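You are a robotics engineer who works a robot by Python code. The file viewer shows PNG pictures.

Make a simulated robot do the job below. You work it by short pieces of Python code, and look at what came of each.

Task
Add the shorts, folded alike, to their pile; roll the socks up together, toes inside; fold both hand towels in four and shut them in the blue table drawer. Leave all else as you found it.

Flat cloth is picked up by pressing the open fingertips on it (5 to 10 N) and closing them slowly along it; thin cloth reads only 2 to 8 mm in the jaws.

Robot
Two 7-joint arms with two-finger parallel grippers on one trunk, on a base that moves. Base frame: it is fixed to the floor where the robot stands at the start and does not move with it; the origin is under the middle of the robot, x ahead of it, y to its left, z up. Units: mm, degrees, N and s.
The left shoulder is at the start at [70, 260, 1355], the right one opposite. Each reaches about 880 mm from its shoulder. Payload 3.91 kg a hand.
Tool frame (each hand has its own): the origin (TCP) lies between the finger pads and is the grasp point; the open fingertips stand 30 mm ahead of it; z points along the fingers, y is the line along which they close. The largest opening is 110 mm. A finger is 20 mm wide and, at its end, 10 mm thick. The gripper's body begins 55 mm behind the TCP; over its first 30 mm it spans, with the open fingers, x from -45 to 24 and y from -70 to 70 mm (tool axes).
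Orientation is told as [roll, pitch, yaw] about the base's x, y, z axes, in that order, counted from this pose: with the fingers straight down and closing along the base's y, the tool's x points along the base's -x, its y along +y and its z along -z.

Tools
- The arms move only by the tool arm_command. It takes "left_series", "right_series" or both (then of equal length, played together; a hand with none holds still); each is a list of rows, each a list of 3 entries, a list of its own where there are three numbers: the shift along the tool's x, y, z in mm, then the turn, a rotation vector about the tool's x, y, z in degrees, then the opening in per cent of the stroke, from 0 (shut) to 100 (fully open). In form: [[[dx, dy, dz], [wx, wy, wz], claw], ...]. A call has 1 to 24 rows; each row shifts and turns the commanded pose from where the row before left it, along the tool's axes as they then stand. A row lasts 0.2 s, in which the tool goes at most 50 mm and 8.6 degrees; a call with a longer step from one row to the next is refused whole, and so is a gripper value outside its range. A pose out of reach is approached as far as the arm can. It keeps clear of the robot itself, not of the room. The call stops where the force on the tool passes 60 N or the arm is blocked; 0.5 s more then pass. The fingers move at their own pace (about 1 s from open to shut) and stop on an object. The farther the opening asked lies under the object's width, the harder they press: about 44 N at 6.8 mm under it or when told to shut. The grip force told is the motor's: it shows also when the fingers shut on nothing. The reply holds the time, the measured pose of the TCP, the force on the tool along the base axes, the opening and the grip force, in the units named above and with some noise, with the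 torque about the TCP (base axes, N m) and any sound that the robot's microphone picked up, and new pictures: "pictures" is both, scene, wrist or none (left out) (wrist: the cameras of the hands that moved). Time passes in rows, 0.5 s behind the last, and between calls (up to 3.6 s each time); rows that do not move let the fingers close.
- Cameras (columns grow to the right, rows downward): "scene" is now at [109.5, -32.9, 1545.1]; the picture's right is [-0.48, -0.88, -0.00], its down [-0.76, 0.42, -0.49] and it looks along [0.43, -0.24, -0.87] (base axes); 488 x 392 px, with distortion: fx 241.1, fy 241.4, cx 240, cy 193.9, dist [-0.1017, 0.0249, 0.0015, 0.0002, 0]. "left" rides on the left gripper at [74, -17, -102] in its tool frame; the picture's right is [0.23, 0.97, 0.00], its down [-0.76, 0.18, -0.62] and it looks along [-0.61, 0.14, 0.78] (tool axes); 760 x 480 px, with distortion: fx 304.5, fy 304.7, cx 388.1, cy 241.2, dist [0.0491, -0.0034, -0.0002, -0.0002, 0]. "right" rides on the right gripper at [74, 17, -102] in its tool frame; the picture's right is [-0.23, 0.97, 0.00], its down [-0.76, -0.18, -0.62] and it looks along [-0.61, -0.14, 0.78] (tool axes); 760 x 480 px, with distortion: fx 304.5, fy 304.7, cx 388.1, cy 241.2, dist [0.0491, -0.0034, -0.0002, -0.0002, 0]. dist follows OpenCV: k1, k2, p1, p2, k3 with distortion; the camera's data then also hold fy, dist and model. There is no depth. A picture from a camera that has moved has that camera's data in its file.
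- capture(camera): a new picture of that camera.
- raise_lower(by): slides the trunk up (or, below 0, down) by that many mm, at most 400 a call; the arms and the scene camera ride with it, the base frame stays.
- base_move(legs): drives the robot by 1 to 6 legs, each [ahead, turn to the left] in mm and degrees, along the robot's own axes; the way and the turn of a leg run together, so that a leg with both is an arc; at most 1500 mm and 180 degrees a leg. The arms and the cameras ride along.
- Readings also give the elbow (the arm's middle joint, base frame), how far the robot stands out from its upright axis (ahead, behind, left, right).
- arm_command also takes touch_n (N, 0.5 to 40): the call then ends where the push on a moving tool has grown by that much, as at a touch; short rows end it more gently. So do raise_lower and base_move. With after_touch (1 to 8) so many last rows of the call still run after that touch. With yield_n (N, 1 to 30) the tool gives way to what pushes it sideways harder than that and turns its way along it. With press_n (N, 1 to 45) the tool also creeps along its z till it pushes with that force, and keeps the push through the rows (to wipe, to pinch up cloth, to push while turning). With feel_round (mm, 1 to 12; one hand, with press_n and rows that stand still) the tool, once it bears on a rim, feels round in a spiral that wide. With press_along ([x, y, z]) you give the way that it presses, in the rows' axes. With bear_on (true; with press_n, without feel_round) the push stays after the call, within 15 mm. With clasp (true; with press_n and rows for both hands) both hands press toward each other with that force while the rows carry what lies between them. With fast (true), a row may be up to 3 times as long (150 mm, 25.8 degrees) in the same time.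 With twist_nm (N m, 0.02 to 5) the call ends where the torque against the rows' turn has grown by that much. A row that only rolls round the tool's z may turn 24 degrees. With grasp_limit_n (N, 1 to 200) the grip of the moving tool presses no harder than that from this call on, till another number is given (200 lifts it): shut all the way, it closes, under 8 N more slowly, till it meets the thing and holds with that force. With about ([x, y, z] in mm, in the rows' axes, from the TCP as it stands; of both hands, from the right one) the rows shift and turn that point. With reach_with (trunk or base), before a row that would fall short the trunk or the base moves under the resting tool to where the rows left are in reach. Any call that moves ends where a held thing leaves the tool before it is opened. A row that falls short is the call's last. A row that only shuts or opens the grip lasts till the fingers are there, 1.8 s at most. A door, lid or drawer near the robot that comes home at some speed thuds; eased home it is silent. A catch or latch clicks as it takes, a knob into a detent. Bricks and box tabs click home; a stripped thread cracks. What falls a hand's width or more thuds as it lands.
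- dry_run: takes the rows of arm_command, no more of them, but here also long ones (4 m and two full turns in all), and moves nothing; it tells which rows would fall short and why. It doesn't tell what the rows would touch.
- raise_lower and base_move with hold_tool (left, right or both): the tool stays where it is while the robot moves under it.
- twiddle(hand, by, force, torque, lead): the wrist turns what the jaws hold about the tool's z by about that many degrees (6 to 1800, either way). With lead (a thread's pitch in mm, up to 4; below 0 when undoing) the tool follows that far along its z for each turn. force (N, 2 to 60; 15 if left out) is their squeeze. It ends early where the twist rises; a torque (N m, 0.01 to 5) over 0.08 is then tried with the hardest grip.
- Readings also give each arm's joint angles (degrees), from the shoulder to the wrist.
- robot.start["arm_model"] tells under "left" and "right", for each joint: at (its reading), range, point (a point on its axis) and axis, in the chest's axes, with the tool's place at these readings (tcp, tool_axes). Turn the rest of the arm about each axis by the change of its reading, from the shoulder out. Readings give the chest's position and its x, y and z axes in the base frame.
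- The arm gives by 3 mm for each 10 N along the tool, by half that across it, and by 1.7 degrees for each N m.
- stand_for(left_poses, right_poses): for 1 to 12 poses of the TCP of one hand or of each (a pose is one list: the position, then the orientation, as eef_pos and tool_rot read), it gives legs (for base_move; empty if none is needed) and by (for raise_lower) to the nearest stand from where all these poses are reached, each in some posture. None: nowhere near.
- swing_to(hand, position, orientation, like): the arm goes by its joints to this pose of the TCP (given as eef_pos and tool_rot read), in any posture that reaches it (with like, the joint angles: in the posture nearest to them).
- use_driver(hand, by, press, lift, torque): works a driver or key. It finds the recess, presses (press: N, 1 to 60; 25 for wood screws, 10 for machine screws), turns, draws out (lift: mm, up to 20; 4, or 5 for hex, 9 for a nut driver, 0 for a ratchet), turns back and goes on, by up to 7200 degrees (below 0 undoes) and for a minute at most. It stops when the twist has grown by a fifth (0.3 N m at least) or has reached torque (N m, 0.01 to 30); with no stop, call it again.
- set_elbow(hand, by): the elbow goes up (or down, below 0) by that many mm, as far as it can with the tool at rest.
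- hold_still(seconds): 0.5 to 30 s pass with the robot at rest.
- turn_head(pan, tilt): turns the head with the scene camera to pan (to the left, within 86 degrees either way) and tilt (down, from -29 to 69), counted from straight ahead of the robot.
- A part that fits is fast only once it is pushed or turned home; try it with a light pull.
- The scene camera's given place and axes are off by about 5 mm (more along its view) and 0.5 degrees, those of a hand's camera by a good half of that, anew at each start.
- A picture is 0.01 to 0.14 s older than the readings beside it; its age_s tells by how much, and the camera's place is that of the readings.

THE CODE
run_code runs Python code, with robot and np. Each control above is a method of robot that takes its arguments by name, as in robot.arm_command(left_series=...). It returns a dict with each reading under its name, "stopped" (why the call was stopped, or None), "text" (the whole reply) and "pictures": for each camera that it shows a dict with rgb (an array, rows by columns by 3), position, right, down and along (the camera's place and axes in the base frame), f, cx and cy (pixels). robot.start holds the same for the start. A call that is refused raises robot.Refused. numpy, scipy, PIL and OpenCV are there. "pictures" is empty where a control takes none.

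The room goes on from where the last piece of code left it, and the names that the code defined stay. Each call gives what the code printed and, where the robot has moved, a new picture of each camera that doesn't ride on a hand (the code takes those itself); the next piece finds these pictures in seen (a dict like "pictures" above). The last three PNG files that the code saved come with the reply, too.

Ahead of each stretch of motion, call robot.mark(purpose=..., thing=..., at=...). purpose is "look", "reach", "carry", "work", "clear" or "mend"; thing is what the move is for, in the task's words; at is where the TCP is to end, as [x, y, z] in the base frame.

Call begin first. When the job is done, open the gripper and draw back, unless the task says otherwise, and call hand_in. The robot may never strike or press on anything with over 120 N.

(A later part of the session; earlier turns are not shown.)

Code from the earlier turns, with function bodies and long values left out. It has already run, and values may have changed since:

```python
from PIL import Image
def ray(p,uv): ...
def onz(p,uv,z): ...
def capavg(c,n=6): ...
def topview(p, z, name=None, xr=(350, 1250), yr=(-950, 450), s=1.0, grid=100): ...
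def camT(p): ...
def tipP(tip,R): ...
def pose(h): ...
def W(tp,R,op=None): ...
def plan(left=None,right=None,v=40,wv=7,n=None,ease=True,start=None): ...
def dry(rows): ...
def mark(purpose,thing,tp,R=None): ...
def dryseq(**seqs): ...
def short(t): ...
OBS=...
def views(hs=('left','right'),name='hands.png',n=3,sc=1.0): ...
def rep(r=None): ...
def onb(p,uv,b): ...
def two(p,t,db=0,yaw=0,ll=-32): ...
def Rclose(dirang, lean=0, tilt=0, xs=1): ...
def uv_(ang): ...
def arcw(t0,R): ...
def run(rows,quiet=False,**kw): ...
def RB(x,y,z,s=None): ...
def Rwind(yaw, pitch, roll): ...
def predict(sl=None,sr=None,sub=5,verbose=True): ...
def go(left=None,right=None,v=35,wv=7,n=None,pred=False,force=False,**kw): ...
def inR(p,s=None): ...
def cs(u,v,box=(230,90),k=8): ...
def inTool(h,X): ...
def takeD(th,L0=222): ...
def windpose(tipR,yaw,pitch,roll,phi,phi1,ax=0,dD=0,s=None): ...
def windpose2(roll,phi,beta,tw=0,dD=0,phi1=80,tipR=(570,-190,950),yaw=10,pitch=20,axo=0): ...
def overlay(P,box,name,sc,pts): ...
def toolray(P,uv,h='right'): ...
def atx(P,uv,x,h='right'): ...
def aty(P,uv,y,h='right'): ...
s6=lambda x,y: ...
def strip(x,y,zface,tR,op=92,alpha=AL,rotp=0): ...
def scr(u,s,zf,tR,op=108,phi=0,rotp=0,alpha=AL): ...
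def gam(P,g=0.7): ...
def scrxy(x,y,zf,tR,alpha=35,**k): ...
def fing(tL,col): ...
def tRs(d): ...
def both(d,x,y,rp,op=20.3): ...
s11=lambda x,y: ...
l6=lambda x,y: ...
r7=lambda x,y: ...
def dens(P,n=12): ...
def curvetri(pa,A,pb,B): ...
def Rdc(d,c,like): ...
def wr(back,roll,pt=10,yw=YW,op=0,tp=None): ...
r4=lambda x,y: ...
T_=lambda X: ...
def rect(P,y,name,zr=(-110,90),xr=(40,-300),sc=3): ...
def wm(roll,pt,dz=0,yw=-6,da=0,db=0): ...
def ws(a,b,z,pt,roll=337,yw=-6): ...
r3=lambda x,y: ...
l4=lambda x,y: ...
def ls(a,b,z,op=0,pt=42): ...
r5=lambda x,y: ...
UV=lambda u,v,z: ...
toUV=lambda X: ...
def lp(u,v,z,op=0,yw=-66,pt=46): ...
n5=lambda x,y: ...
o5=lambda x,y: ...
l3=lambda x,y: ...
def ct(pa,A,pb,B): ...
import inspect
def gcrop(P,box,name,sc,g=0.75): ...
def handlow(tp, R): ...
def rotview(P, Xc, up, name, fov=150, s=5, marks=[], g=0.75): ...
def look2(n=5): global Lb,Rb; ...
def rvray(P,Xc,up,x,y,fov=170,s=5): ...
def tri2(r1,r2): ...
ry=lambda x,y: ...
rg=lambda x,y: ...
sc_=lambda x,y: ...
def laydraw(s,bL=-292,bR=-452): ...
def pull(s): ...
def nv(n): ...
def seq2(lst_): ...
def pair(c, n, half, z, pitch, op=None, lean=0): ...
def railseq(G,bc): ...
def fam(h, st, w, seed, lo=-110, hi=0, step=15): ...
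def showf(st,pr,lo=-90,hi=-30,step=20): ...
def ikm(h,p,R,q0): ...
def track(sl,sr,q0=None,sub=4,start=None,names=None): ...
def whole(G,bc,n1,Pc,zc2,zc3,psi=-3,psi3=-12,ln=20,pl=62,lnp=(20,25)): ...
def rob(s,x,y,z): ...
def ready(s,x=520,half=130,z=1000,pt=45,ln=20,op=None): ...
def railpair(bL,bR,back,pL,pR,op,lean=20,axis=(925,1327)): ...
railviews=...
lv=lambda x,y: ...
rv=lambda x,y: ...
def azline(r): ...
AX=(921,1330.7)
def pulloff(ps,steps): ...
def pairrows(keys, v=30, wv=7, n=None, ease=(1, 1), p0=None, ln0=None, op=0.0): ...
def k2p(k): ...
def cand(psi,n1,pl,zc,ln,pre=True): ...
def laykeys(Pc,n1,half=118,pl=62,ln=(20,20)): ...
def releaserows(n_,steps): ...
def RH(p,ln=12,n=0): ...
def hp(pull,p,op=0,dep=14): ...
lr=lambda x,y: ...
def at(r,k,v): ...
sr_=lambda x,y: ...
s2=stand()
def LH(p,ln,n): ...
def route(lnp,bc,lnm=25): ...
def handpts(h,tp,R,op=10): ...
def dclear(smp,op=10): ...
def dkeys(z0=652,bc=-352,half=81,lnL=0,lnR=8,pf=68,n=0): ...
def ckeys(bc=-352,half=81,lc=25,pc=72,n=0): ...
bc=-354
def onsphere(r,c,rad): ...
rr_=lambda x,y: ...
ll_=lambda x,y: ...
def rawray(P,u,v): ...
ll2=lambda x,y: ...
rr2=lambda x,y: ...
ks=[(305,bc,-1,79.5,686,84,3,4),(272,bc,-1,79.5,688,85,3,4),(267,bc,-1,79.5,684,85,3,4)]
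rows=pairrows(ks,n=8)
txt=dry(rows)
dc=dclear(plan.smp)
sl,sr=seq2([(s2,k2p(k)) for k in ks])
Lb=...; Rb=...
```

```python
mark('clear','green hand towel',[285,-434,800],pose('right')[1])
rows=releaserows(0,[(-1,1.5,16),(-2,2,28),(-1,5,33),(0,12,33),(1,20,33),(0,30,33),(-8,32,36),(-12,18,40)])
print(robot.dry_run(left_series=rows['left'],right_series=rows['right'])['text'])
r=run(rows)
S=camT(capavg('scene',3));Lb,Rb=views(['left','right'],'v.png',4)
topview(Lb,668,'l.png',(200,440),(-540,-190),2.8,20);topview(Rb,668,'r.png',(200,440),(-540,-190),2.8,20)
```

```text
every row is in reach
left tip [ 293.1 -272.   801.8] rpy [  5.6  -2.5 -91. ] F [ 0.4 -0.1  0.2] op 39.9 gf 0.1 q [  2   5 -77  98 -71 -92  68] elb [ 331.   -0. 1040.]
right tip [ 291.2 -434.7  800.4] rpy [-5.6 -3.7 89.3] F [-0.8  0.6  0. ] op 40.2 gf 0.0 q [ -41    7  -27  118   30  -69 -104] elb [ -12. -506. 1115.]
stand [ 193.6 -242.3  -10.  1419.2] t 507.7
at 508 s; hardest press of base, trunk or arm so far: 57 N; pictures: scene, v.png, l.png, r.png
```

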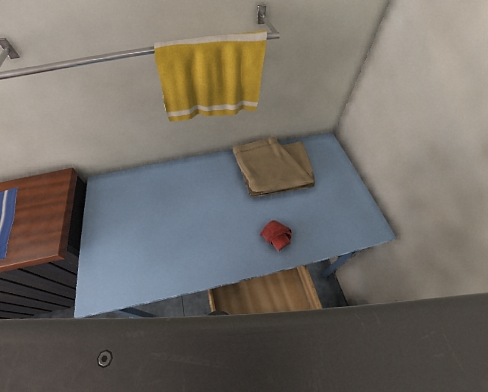

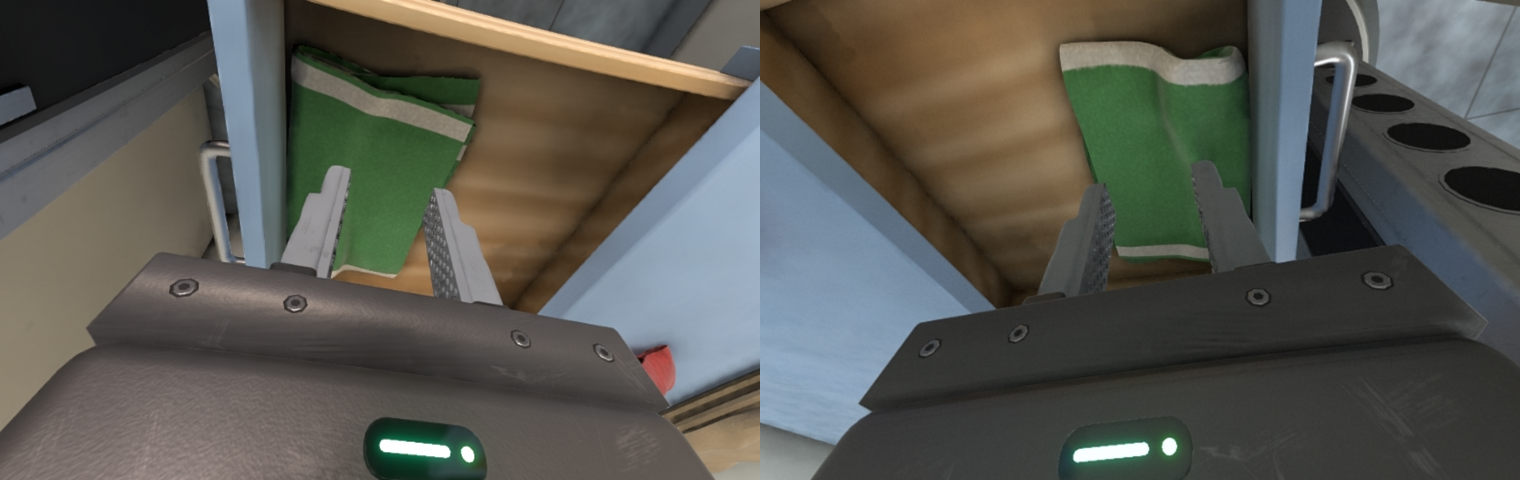

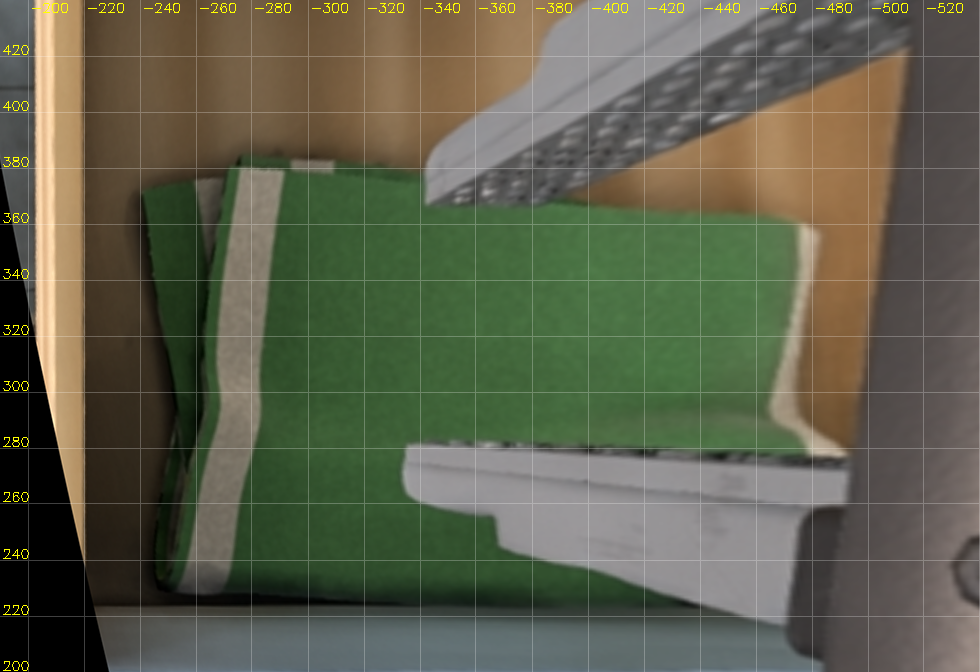

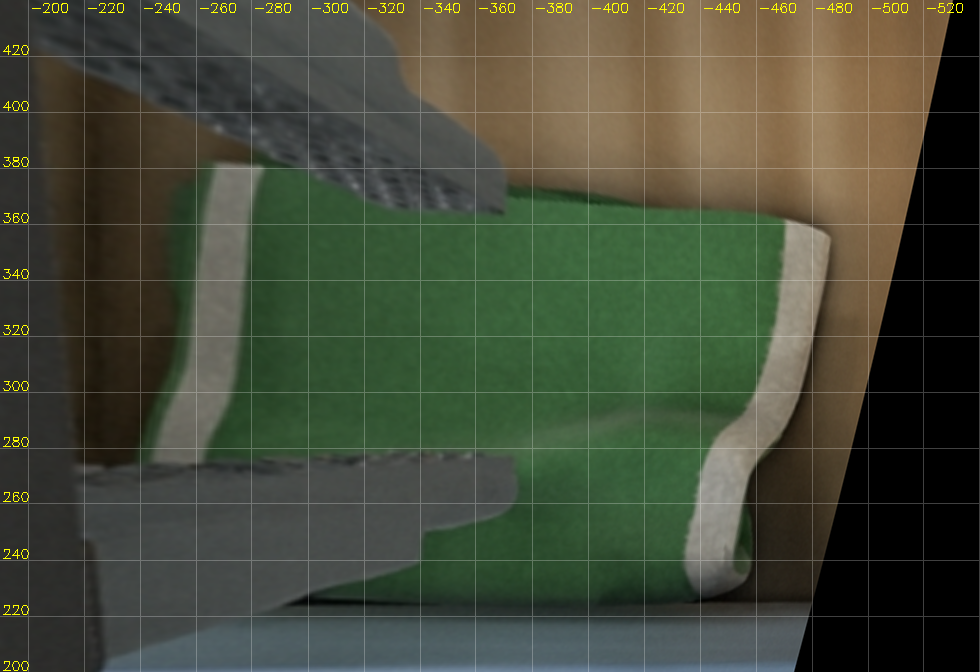

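```python
Lb,Rb=views(['left','right'],'v.png',10);LT7,RT7=Lb,Rb
rotview(Lb,[305,-265,668],[0,0,1],'l.png',190,5,[],0.55);rotview(Rb,[300,-460,668],[0,0,1],'r.png',190,5,[],0.55);print(Lb['position'],Rb['position'])
```

```text
[ 263.99035797 -192.52140374  929.1       ] [ 260.48386639 -516.0675589   925.1       ]
at 508 s; hardest press of base, trunk or arm so far: 57 N; pictures: v.png, l.png, r.png
```

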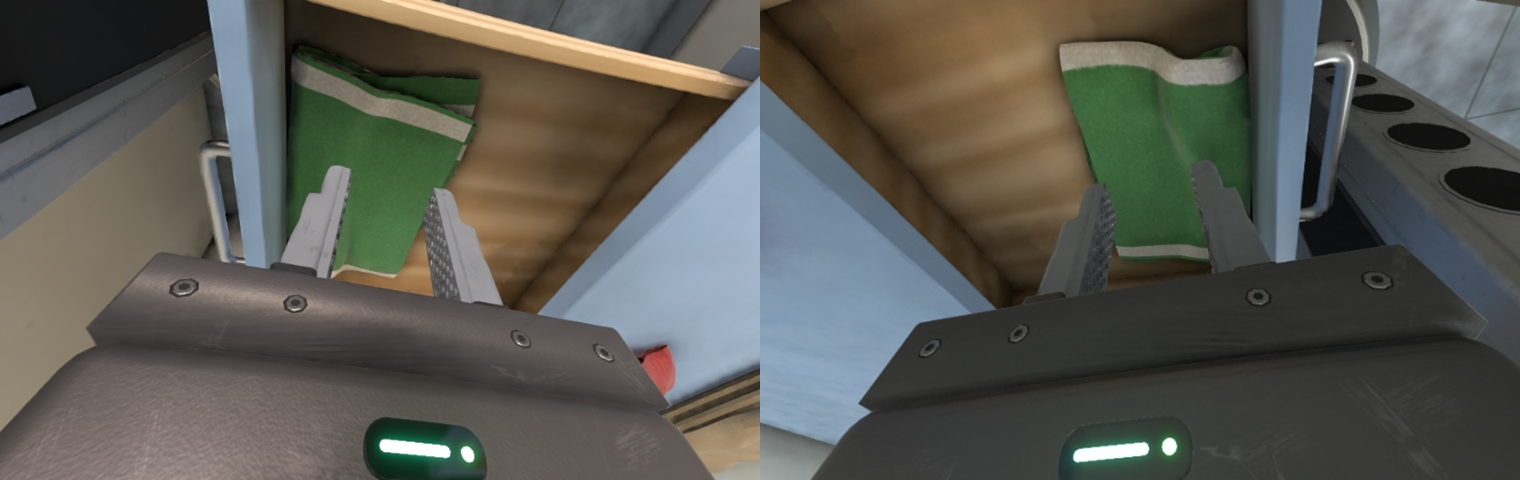

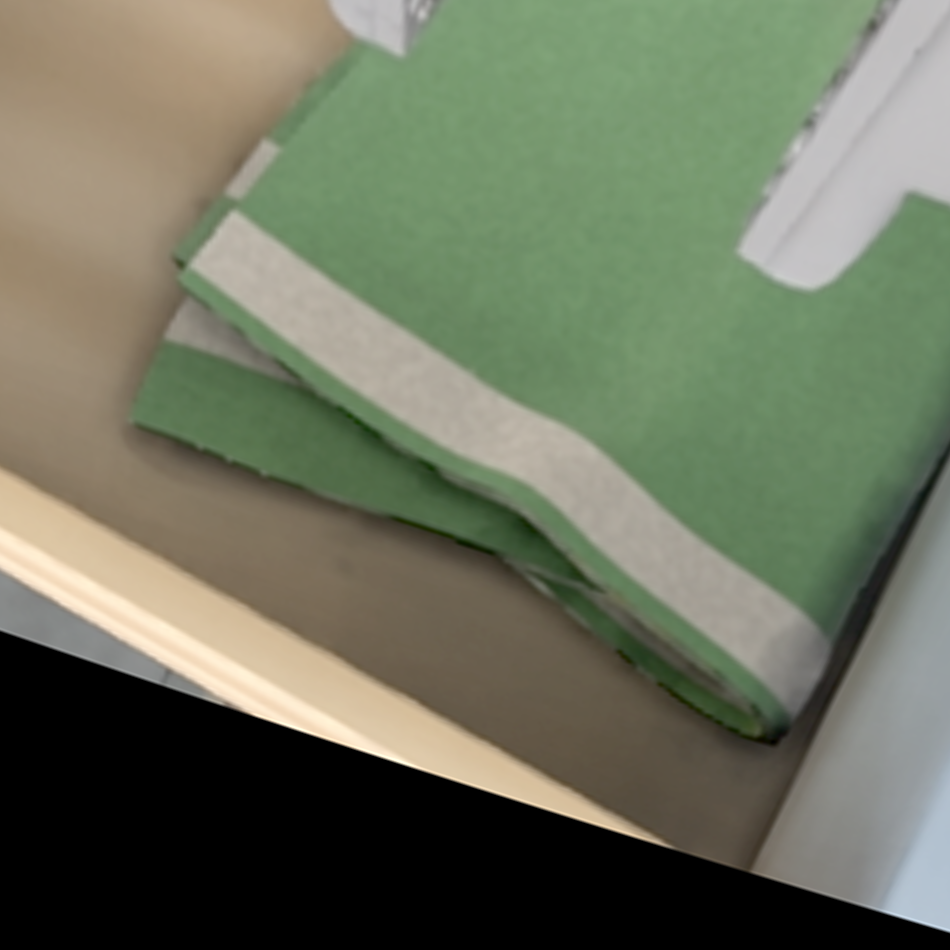

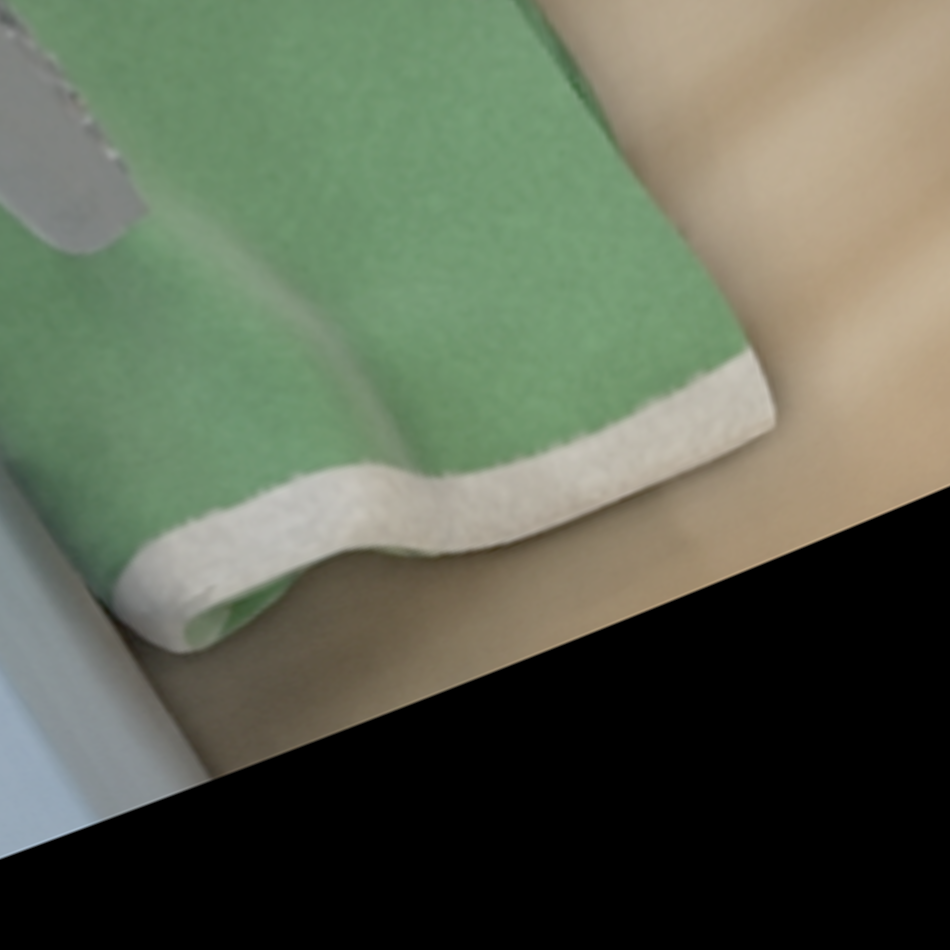

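```python
def pushw(a,p,zc_=668,b=-366,ln=3): return W([a,b,zc_+10*np.cos(np.radians(p))],RH(p,ln),0)
Yr=railpair(-238,-456,60,25,15,46,axis=AX)
rdy=ready(s2,520,150,1000,45,25,46);mid=ready(s2,625,165,1200,15,25,46)
Lw=[W([380,-200,880],LH(70,22,-8),42),rdy[0]]
sr=[(s2,*W([297,-370,725],RH(88,3))[:2]),(s2,*pushw(297,88)[:2]),(s2,*pushw(390,74)[:2]),(s2,*pushw(474,52)[:2]),(s2,np.array([425,-380,760.]),RH(55,12)),(s2,np.array([450,-420,880.]),RH(55,25,-5)),(s2,*rdy[1][:2]),(s2,*mid[1][:2]),(s2,*Yr[1][:2])]
sl=[(s2,*Lw[0][:2])]+[(s2,*rdy[0][:2])]*6+[(s2,*mid[0][:2]),(s2,*Yr[0][:2])]
print(short(dryseq(left=sl,right=sr)));track(sl,sr,sub=3)
smp={'right':([tipP(w[0],w[1]) for w in [pushw(297+177*t,88-14*t-22*t*t) for t in np.linspace(0,1,12)]],[pushw(297+177*t,88-14*t-22*t*t)[1] for t in np.linspace(0,1,12)])};print(dclear(smp,0))
```

```text
left : row 2, 3, 4, 5, 6, 7, 8, 9 (row 2: joint 3, 5 at its end ; short by 249.0 mm and 17.0 degrees; another posture of the arm reaches the last pose; )
1 (0, [43, 7, -129, 126, -82, -91, 126]) (0, [-33, 0, -32, 98, 32, -62, -102]) {'cab': 43}
2 (62, [83, 3, -147, 122, -84, -91, 148]) (0, [-30, -2, -28, 84, 21, -53, -94]) {}
3 (62, [83, 3, -147, 122, -84, -91, 148]) (0, [-24, -1, -29, 80, 19, -42, -90]) {'table': 41}
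4 (62, [83, 3, -147, 122, -84, -91, 148]) (0, [-18, -1, -32, 69, 19, -15, -85]) {'table': 1}
5 (62, [83, 3, -147, 122, -84, -91, 148]) (0, [-29, 11, -31, 99, 8, -31, -80]) {'table': 26}
6 (62, [83, 3, -147, 122, -84, -91, 148]) (0, [-27, 27, -26, 122, -17, -41, -47]) {'table': 47}
7 (62, [83, 3, -147, 122, -84, -91, 148]) (0, [10, 28, -24, 116, -42, -48, -15]) {}
8 (49, [103, 8, -147, 123, -84, -99, 143]) (0, [21, 26, -17, 120, -31, -44, -34]) {}
9 (40, [131, 22, -133, 119, -36, -44, 83]) (0, [52, 22, -21, 107, -57, -45, -10]) {'towel': 35}
{'rdfront': 13, 'rtable': 14}
at 508 s; hardest press of base, trunk or arm so far: 57 N; pictures: scene
```

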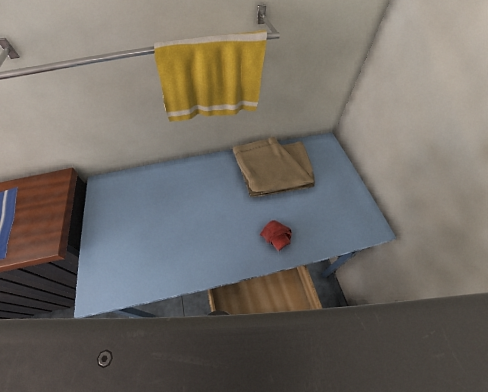

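```python
for Lw in[[W([420,-235,830],LH(78,28,-20)),W([580,-190,880],LH(65,35,-25)),rdy[0]],[W([400,-250,825],LH(85,25,-15)),W([560,-210,860],LH(75,35,-25)),W([660,-190,930],LH(55,32,-20)),rdy[0]]]:
    sl=[(s2,w[0],w[1]) for w in Lw]+[(s2,*mid[0][:2]),(s2,*Yr[0][:2]),(s2,*railpair(-238,-456,-7,20,10,46,axis=AX)[0][:2])]
    print(short(dryseq(left=sl)));track(sl,None,sub=3)
```

```text
every row is in reach
1 (0, [38, 31, -114, 113, -7, -46, 20]) {'cab': 30}
2 (0, [51, 45, -111, 108, -7, -17, 9]) {'cab': 30}
3 (0, [58, 47, -103, 117, 1, -44, 8]) {'cab': 30}
4 (0, [65, 51, -94, 120, 18, -43, -16]) {'cab': 30}
5 (0, [105, 33, -92, 118, -65, -49, 73]) {'cab': 30, 'towel': 35}
6 (0, [98, 32, -96, 107, -40, -54, 48]) {'cab': 30, 'towel': -14}
every row is in reach
1 (0, [29, 28, -98, 112, -27, -51, 33]) {'cab': 30}
2 (0, [42, 40, -93, 104, -27, -17, 16]) {'cab': 30}
3 (0, [43, 48, -89, 110, -13, -23, 3]) {'cab': 30}
4 (0, [45, 48, -85, 117, -8, -44, 4]) {'cab': 30}
5 (0, [52, 50, -76, 121, 9, -43, -19]) {'cab': 30}
6 (0, [96, 33, -78, 117, -74, -51, 70]) {'cab': 30, 'towel': 35}
7 (0, [89, 33, -83, 106, -44, -56, 41]) {'cab': 30, 'towel': -14}
at 508 s; hardest press of base, trunk or arm so far: 57 N; pictures: scene
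```

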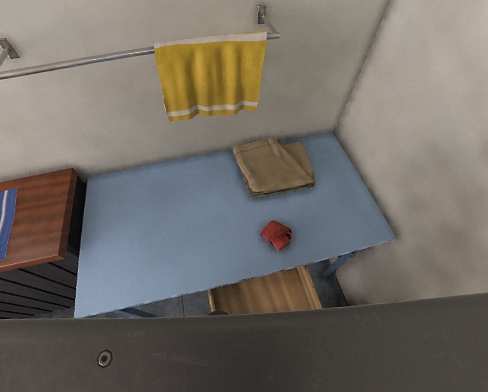

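```python
Lw=[W([380,-235,825],LH(80,22,-14),44),W([440,-185,860],LH(74,30,-22),46)]
Rw=[W([297,-395,765],RH(87,3),20),W([297,-366,700],RH(88,3),0),W([297,-366,684],RH(88,3),0)]
rows=plan(left=Lw,right=Rw,n=9);txt=dry(rows);print(txt,dclear(plan.smp,10))
if 'every' in txt:
    mark('reach','green hand towel',[297,-366,668],RH(88,3))
    r=run(rows)
    if not r['stopped']:
        R=pose('right')[1];d=(R.T@np.array([0,0,-4.])).tolist()
        r=run({'right':[[d,[0,0,0],0.]]*6},touch_n=3)
    Lb,Rb=views(['left','right'],'v.png',3)
```

```text
every row is in reach {'rdfront': 19}
left tip [ 440.  -186.1  859.7] rpy [  18.5  -28.7 -121. ] F [ 0.4 -0.5  0.7] op 45.8 gf 0.0 q [  48   38 -128  120    8  -40   12] elb [ 557.  176. 1196.]
right tip [ 296.1 -365.9  683.4] rpy [-1.9 -3.2 90.6] F [-0.6  0.1  0. ] op 0.0 gf 34.4 q [-31  -3 -27  87  23 -55 -99] elb [  52. -449. 1084.]
stand [ 193.6 -242.3  -10.  1420.2] t 510.0
STOPPED stopped in row 6 (right hand): the force on the tool changed by as much as was asked; the commanded pose now lies on the row's line, as far along as the tool got
   stopped in row 6 (right hand) : the force on the tool changed by as much as was asked; the commanded pose now lies on the row's line, as far along as the tool got
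left tip [ 440.  -186.   859.5] rpy [  18.4  -28.7 -121. ] F [ 0.5 -0.4  0.7] op 45.8 gf 0.1 q [  48   38 -128  120    8  -40   12] elb [ 557.  176. 1196.]
right tip [ 296.4 -365.8  665.9] rpy [-1.9 -3.2 90.5] F [-0.8 -0.1  2.9] op 0.0 gf 34.2 q [-30  -4 -26  83  21 -52 -97] elb [  61. -447. 1080.]
stand [ 193.6 -242.3  -10.  1420.1] t 511.8
at 512 s; hardest press of base, trunk or arm so far: 57 N; pictures: scene, v.png
```

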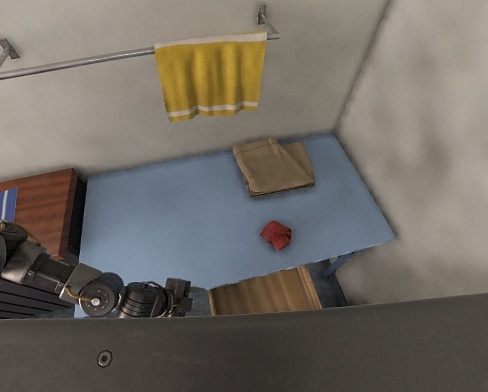

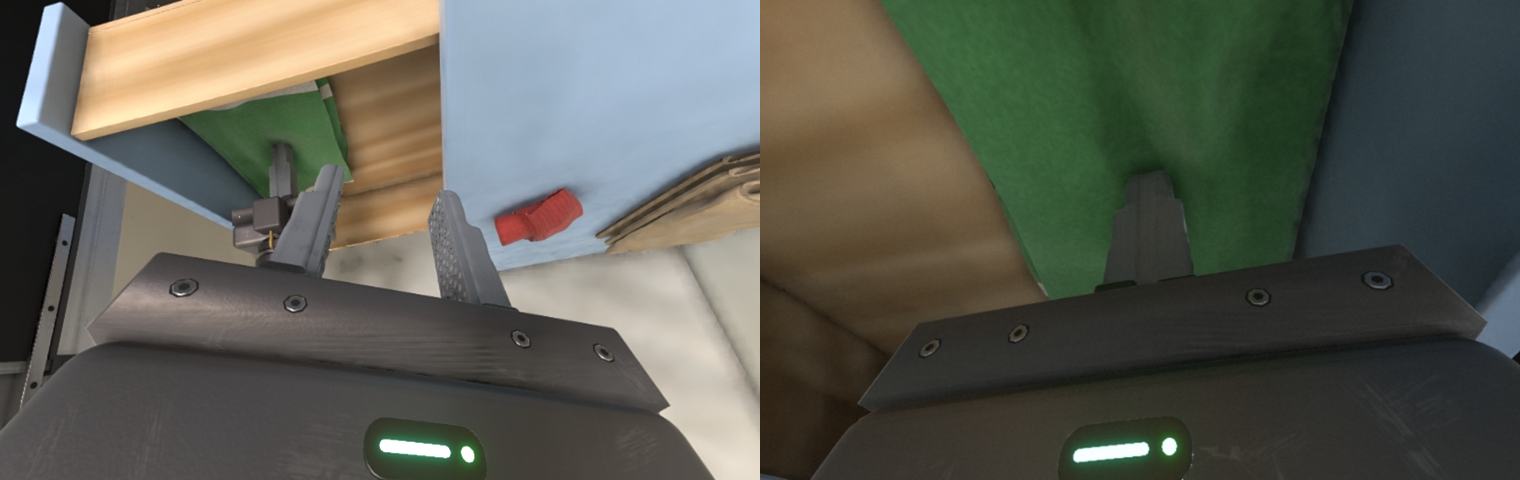

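```python
def pushw(a,p,zc_=664.8,b=-366,ln=3): return W([a,b,zc_+7.5*np.cos(np.radians(p))],RH(p,ln),0)
mark('carry','green hand towel',*pushw(392,76)[:2])
r=go(right=[pushw(304,88),pushw(345,84),pushw(392,76)],n=9)
Lb,Rb=views(['left','right'],'v.png',3)
```

```text
left tip [ 439.9 -185.8  859.7] rpy [  18.4  -28.7 -121. ] F [ 0.6 -0.3  0.7] op 45.8 gf 0.1 q [  48   38 -128  120    8  -40   12] elb [ 557.  176. 1195.]
right tip [ 391.3 -365.8  666.6] rpy [-13.7  -2.6  90.5] F [-2.4  1.   3.7] op 0.0 gf 33.6 q [-23  -5 -25  79  19 -43 -95] elb [ 102. -445. 1064.]
stand [ 193.6 -242.3  -10.  1419.8] t 514.0
at 514 s; hardest press of base, trunk or arm so far: 57 N; pictures: scene, v.png
```

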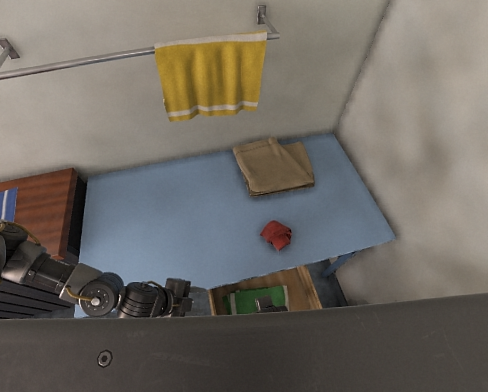

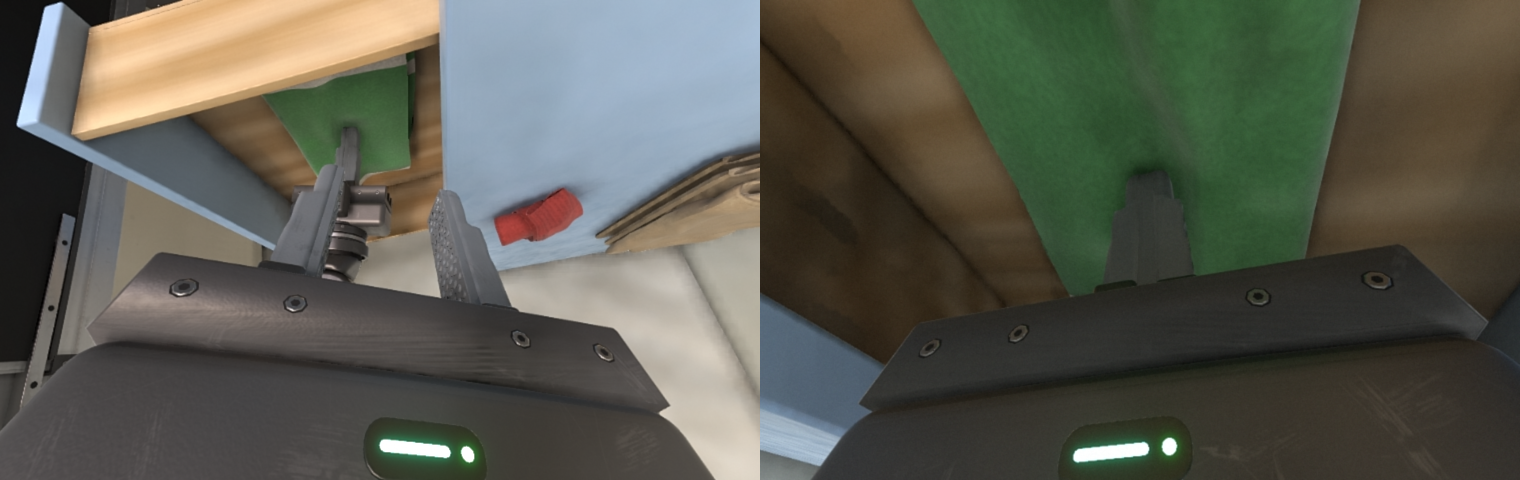

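```python
Rw=[pushw(430,66),pushw(472,52)]
rows=plan(right=Rw,n=8);txt=dry(rows);dc=dclear(plan.smp,0);print(txt,dc)
if 'every' in txt and min(dc.values())>=10:
    mark('carry','green hand towel',*Rw[-1][:2])
    r=run(rows)
    Rw=[W([466,-366,684],RH(52,3),0),W([440,-372,715],RH(52,6),10),W([405,-385,775],RH(56,12),25)]
    rows=plan(right=Rw,n=6);txt=dry(rows);dc=dclear(plan.smp,20);print(txt,dc)
    if 'every' in txt and min(dc.values())>=10 and not r['stopped']:
        mark('clear','green hand towel',*Rw[-1][:2]);r=run(rows)
Lb,Rb=views(['left','right'],'v.png',5);topview(Rb,668,'r.png',(360,600),(-540,-190),2.8,20)
```

```text
every row is in reach {'rtable': 16}
left tip [ 439.9 -185.9  859.7] rpy [  18.4  -28.7 -121. ] F [ 0.5 -0.4  0.7] op 45.8 gf 0.0 q [  48   38 -128  120    8  -40   12] elb [ 557.  176. 1195.]
right tip [ 472.2 -366.8  670.1] rpy [-38.2  -2.2  92. ] F [-2.8  1.6  3.2] op 0.0 gf 33.6 q [-19  -4 -26  68  15 -12 -90] elb [ 126. -455. 1055.]
stand [ 193.6 -242.3  -10.  1419.8] t 516.0
every row is in reach {'rtable': 16}
left tip [ 440.1 -186.1  859.6] rpy [  18.4  -28.7 -120.9] F [ 0.5 -0.1  0.5] op 45.8 gf 0.1 q [  48   38 -128  120    8  -40   12] elb [ 557.  176. 1196.]
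right tip [ 405.7 -385.4  774.1] rpy [-34.7 -10.1  96.8] F [-1.6  2.3  0. ] op 24.8 gf 0.0 q [-34   8 -25 103   3 -33 -84] elb [  21. -517. 1094.]
stand [ 193.6 -242.3  -10.  1420.6] t 518.1
at 518 s; hardest press of base, trunk or arm so far: 57 N; pictures: scene, v.png, r.png
```

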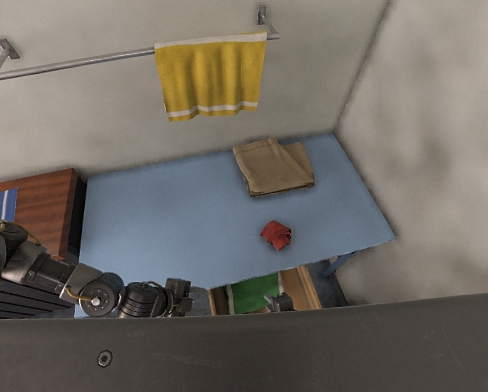

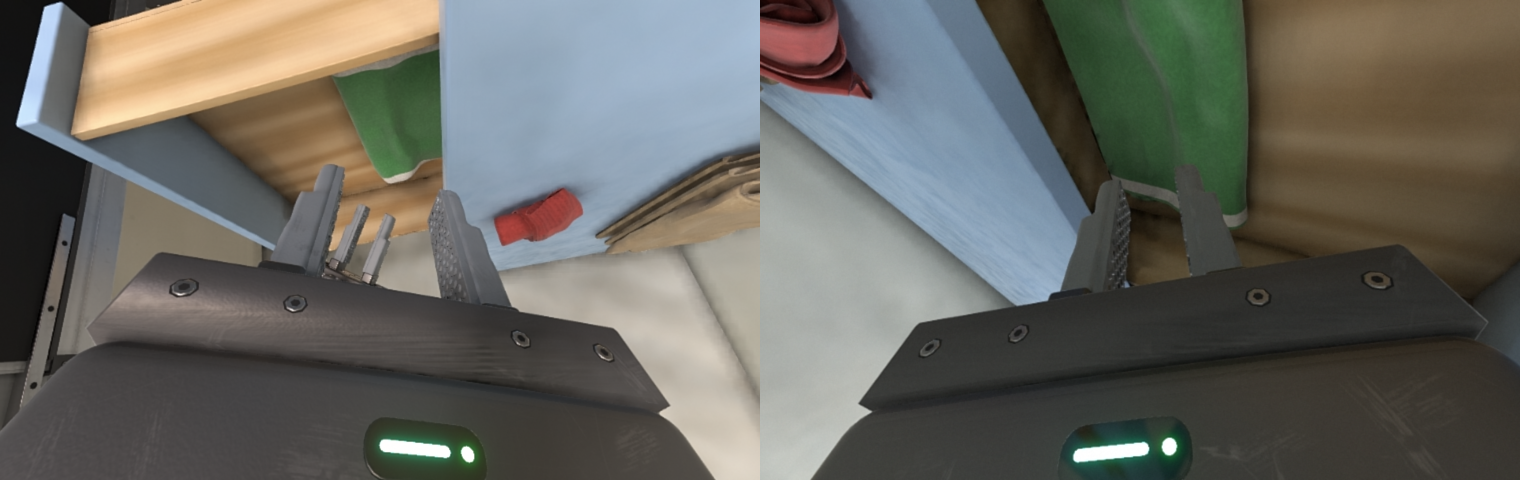

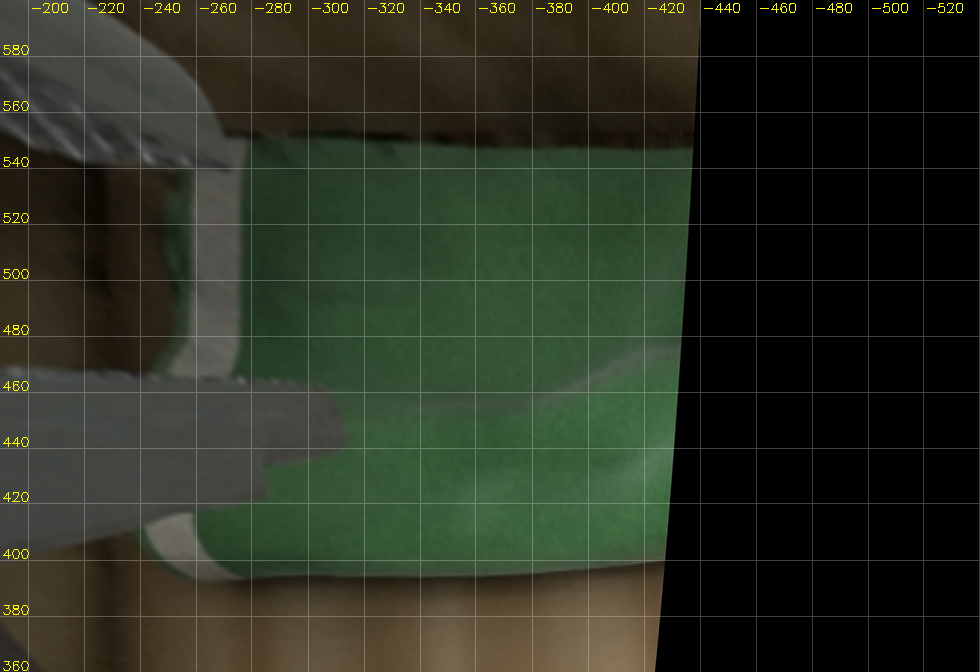

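```python
Yr=railpair(-238,-461,58,36,14,50,axis=AX)
mid=ready(s2,620,160,1190,18,25,48)
Lw=[W([580,-175,910],LH(62,33,-22),46),W(*ready(s2,540,150,1020,42,25)[0][:2],46),mid[0],Yr[0]]
Rw=[W([440,-420,880],RH(55,25,-5),35),W(*ready(s2,520,150,1020,42,25)[1][:2],44),mid[1],Yr[1]]
Yg=railpair(-238,-461,-7,38,10,50,axis=AX)
sl,sr=[(s2,w[0],w[1]) for w in Lw+[Yg[0]]],[(s2,w[0],w[1]) for w in Rw+[Yg[1]]]
nxt=[k2p(k) for k in[(885,-350,0,115,1375,22,20,20),(835,-345,-3,115,1445,14,20,20),(765,-335,-6,115,1505,8,20,20),(745,-320,-8,116,1390,20,20,20),(760,-310,-8,117,1240,32,20,20)]]
sl+=[(s2,p[0][0],p[0][1]) for p in nxt];sr+=[(s2,p[1][0],p[1][1]) for p in nxt]
t2=short(dryseq(left=sl,right=sr));print(t2);track(sl,sr,sub=3)
rows=plan(left=Lw,right=Rw,v=40,wv=7);txt=dry(rows);print(len(rows['left']),txt,dclear(plan.smp,40))
if 'every' in txt and 'every' in t2:
    mark('reach','yellow hand towel',*Yr[1][:2]);r=run(rows)
    Lb,Rb=views(['left','right'],'v.png',5);railviews(-215,-485,AX)
```

```text
every row is in reach
1 (0, [60, 46, -126, 116, 6, -25, 11]) (0, [-31, 24, -20, 122, -21, -41, -50]) {}
2 (0, [69, 45, -117, 117, 9, -44, 11]) (0, [8, 26, -19, 119, -44, -49, -18]) {}
3 (0, [77, 49, -111, 121, 22, -45, -8]) (0, [21, 24, -15, 120, -37, -46, -31]) {}
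4 (0, [118, 31, -106, 112, -56, -29, 77]) (0, [50, 20, -18, 106, -57, -45, -14]) {'towel': 31}
5 (0, [112, 27, -107, 99, -49, -27, 68]) (0, [50, 15, -23, 94, -37, -40, -35]) {'towel': -14}
6 (0, [116, 29, -108, 115, -52, -47, 74]) (0, [63, 17, -21, 98, -73, -46, 2]) {'towel': -9}
7 (0, [125, 30, -106, 125, -59, -50, 81]) (0, [71, 23, -28, 114, -80, -49, 25]) {}
8 (0, [137, 28, -107, 136, -69, -49, 97]) (0, [100, 33, -57, 131, -84, -47, 66]) {}
9 (0, [128, 30, -111, 143, -66, -52, 99]) (0, [108, 30, -84, 139, -84, -49, 93]) {}
10 (0, [102, 40, -108, 135, -48, -56, 68]) (0, [88, 32, -88, 130, -64, -56, 69]) {}
21 every row is in reach {}
left tip [ 876.9 -218.7 1362.9] rpy [  55.7  -11.8 -106.3] F [ 0.5 -0.4  0. ] op 49.0 gf 0.1 q [ 115   32 -100  111  -60  -30   75] elb [ 641.  119. 1555.]
right tip [ 868.8 -482.4 1343. ] rpy [-76.7  -4.8 109.1] F [-2.4  4.6  0.4] op 51.1 gf 0.1 q [ 50  20 -18 106 -56 -46 -15] elb [ 485. -681. 1214.]
stand [ 193.6 -242.3  -10.  1420.2] t 523.4
at 523 s; hardest press of base, trunk or arm so far: 57 N; pictures: scene, v.png, l.png, r.png
```

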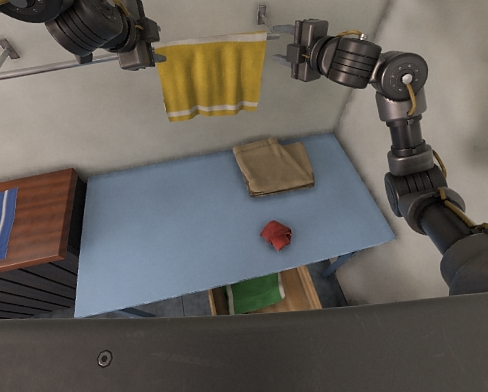

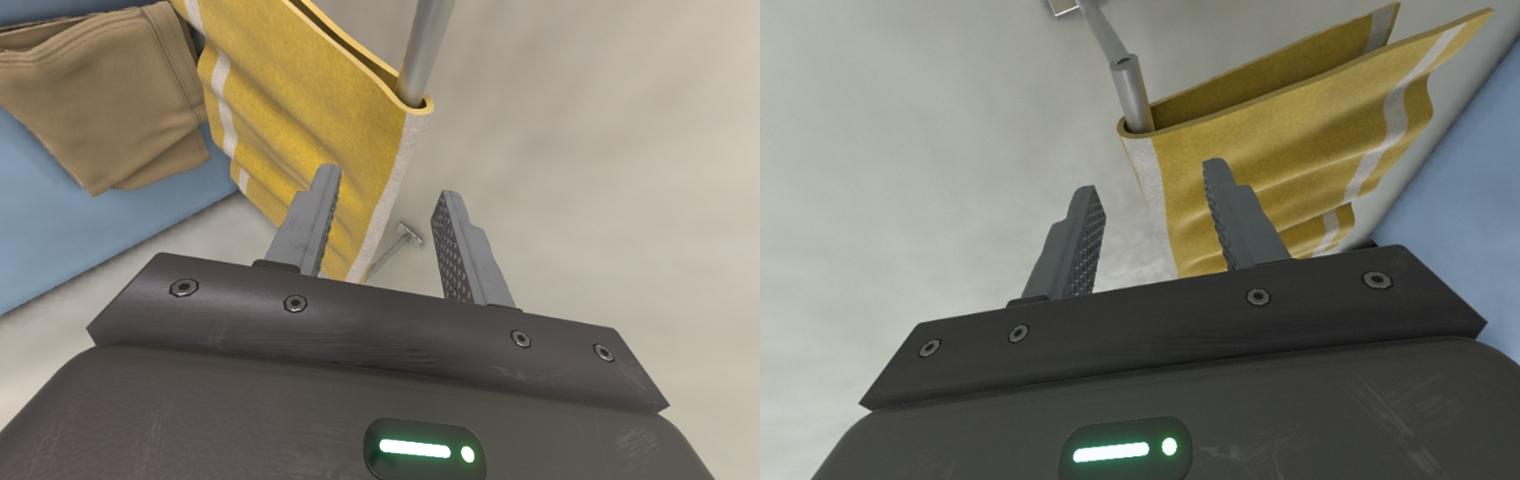

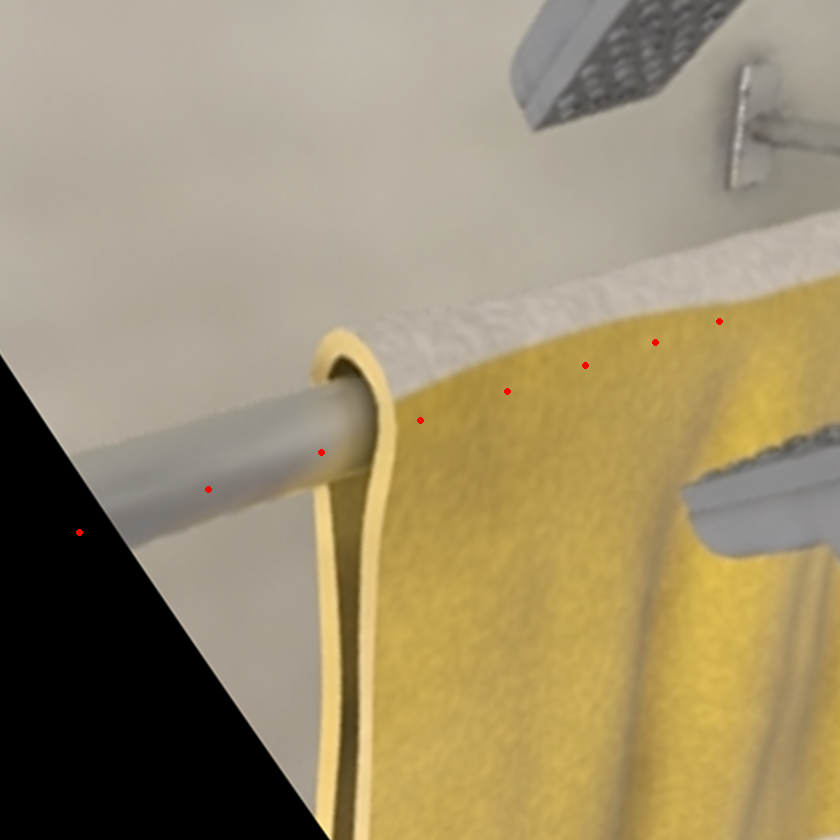

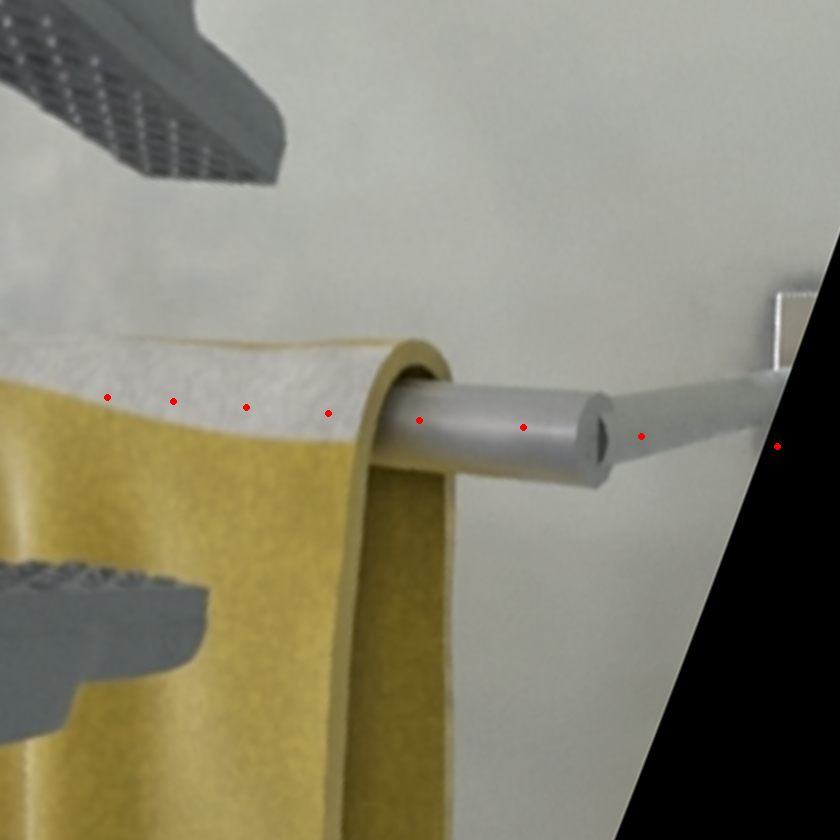

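```python
lv=lambda x,y:rvray(Lb,[921,-215,1330.7],[0,0,1],x,y,140,6);rv=lambda x,y:rvray(Rb,[921,-485,1330.7],[0,0,1],x,y,140,6)
def axisfrom(r1,r2,rad=7.55):
    C=r1[0];a1=np.arctan2(r1[1][2],r1[1][0]);a2=np.arctan2(r2[1][2],r2[1][0]);D=rad/np.sin(abs(a1-a2)/2);m=(a1+a2)/2
    return np.array([C[0]+D*np.cos(m),C[2]+D*np.sin(m)]).round(1),round(np.degrees(m),1)
def edgescan(name,x,y0,y1):
    a=np.array(Image.open(name).convert('RGB')).astype(float)[y0:y1,x-6:x+7].mean(1);g=np.abs(np.diff(a,axis=0)).sum(1);g=np.convolve(g,np.ones(5),'same');return y0+int(np.argmax(g))+.5
yt,yb=edgescan('l.png',220,395,430),edgescan('l.png',220,495,540);print(yt,yb,axisfrom(lv(220,yt),lv(220,yb)))
yt,yb=edgescan('l.png',150,415,450),edgescan('l.png',150,520,565);print(yt,yb,axisfrom(lv(150,yt),lv(150,yb)))
yt,yb=edgescan('r.png',520,370,400),edgescan('r.png',520,468,500);print(yt,yb,axisfrom(rv(520,yt),rv(520,yb)))
for a_ in(921,925):
    print(a_,'L crest',at(lv(340,330),0,a_),'R crest',at(rv(414,340),0,a_),'rail end',at(rv(597,440),0,a_))
def stripeang(ry,ax,rad=12.5):
    C,d=ry;w=np.array([C[0]-ax[0],C[2]-ax[1]]);e=np.array([d[0],d[2]]);A=e@e;B=w@e;D=B*B-A*(w@w-rad*rad);t=(-B-np.sqrt(D))/A;X=C+t*d
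    return round(np.degrees(np.arctan2(-(X[0]-ax[0]),X[2]-ax[1]))),round(X[1])
print('L',[stripeang(lv(*p),(923,1332)) for p in[(410,394),(480,364),(540,342)]],'R',[stripeang(rv(*p),(922,1330)) for p in[(345,441),(270,439),(210,433)]])
rotview(Rb,[925,-480,1200],[0,0,1],'r2.png',300,3,[],0.85);
```

```text
412.5 515.5 (array([ 928.1, 1330.4]), np.float64(-28.5))
431.5 540.5 (array([ 925.7, 1331.8]), np.float64(-28.5))
386.5 479.5 (array([ 927., 1329.]), np.float64(-7.5))
921 L crest [ 921.  -199.3 1350. ] R crest [ 921.  -483.8 1344. ] rail end [ 921.  -517.8 1329.6]
925 L crest [ 925.  -202.1 1348.3] R crest [ 925.  -480.8 1343.8] rail end [ 925.  -515.7 1329.1]
L [(50, -207), (44, -222), (41, -236)] R [(100, -478), (104, -461), (104, -447)]
at 523 s; hardest press of base, trunk or arm so far: 57 N; pictures: r2.png
```

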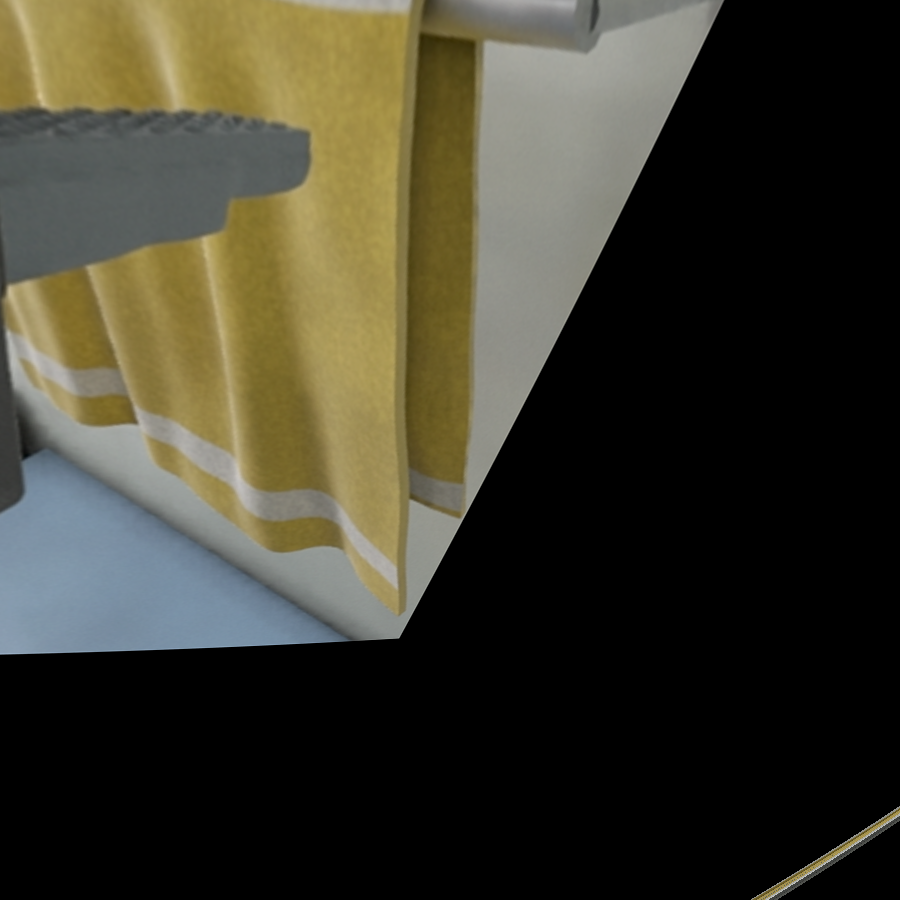

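```python
AXL=(926.5,1331);AXR=(926.5,1329.3)
def rw(i,b,back,p,op,dn=0.,lean=20):
    R=pair((0,0),0,0,0,p,lean=lean)[i][1];ax=(AXL,AXR)[i];upc=np.array([np.sin(np.radians(p)),0,np.cos(np.radians(p))])
    return W(np.array([ax[0],b,ax[1]])-R[:,2]*back-upc*dn,R,op)
Lw=[rw(0,-231,26,44,42),rw(0,-231,-8.5,45,39)];Rw=[rw(1,-452,28,11,58,9),rw(1,-452,-7,10,58,9)]
mark('reach','yellow hand towel',*Rw[-1][:2])
r=go(left=Lw,right=Rw,n=8)
if r:
    Lb,Rb=views(['left','right'],'v.png',4);railviews(-220,-465,(926.5,1330),110,7)
```

```text
left tip [ 932.8 -233.9 1325.1] rpy [  46.7  -14.  -104.7] F [ 0.2 -0.3  0.3] op 39.9 gf 0.1 q [ 109   28 -100   92  -55  -19   64] elb [ 658.   90. 1529.]
right tip [ 932.1 -449.4 1318.8] rpy [-80.5  -3.5 110. ] F [-2.2  4.5  0.6] op 58.1 gf 0.0 q [ 49  13 -24  92 -34 -40 -38] elb [ 497. -639. 1199.]
stand [ 193.6 -242.3  -10.  1420.2] t 525.9
at 527 s; hardest press of base, trunk or arm so far: 57 N; pictures: scene, v.png, l.png, r.png
```

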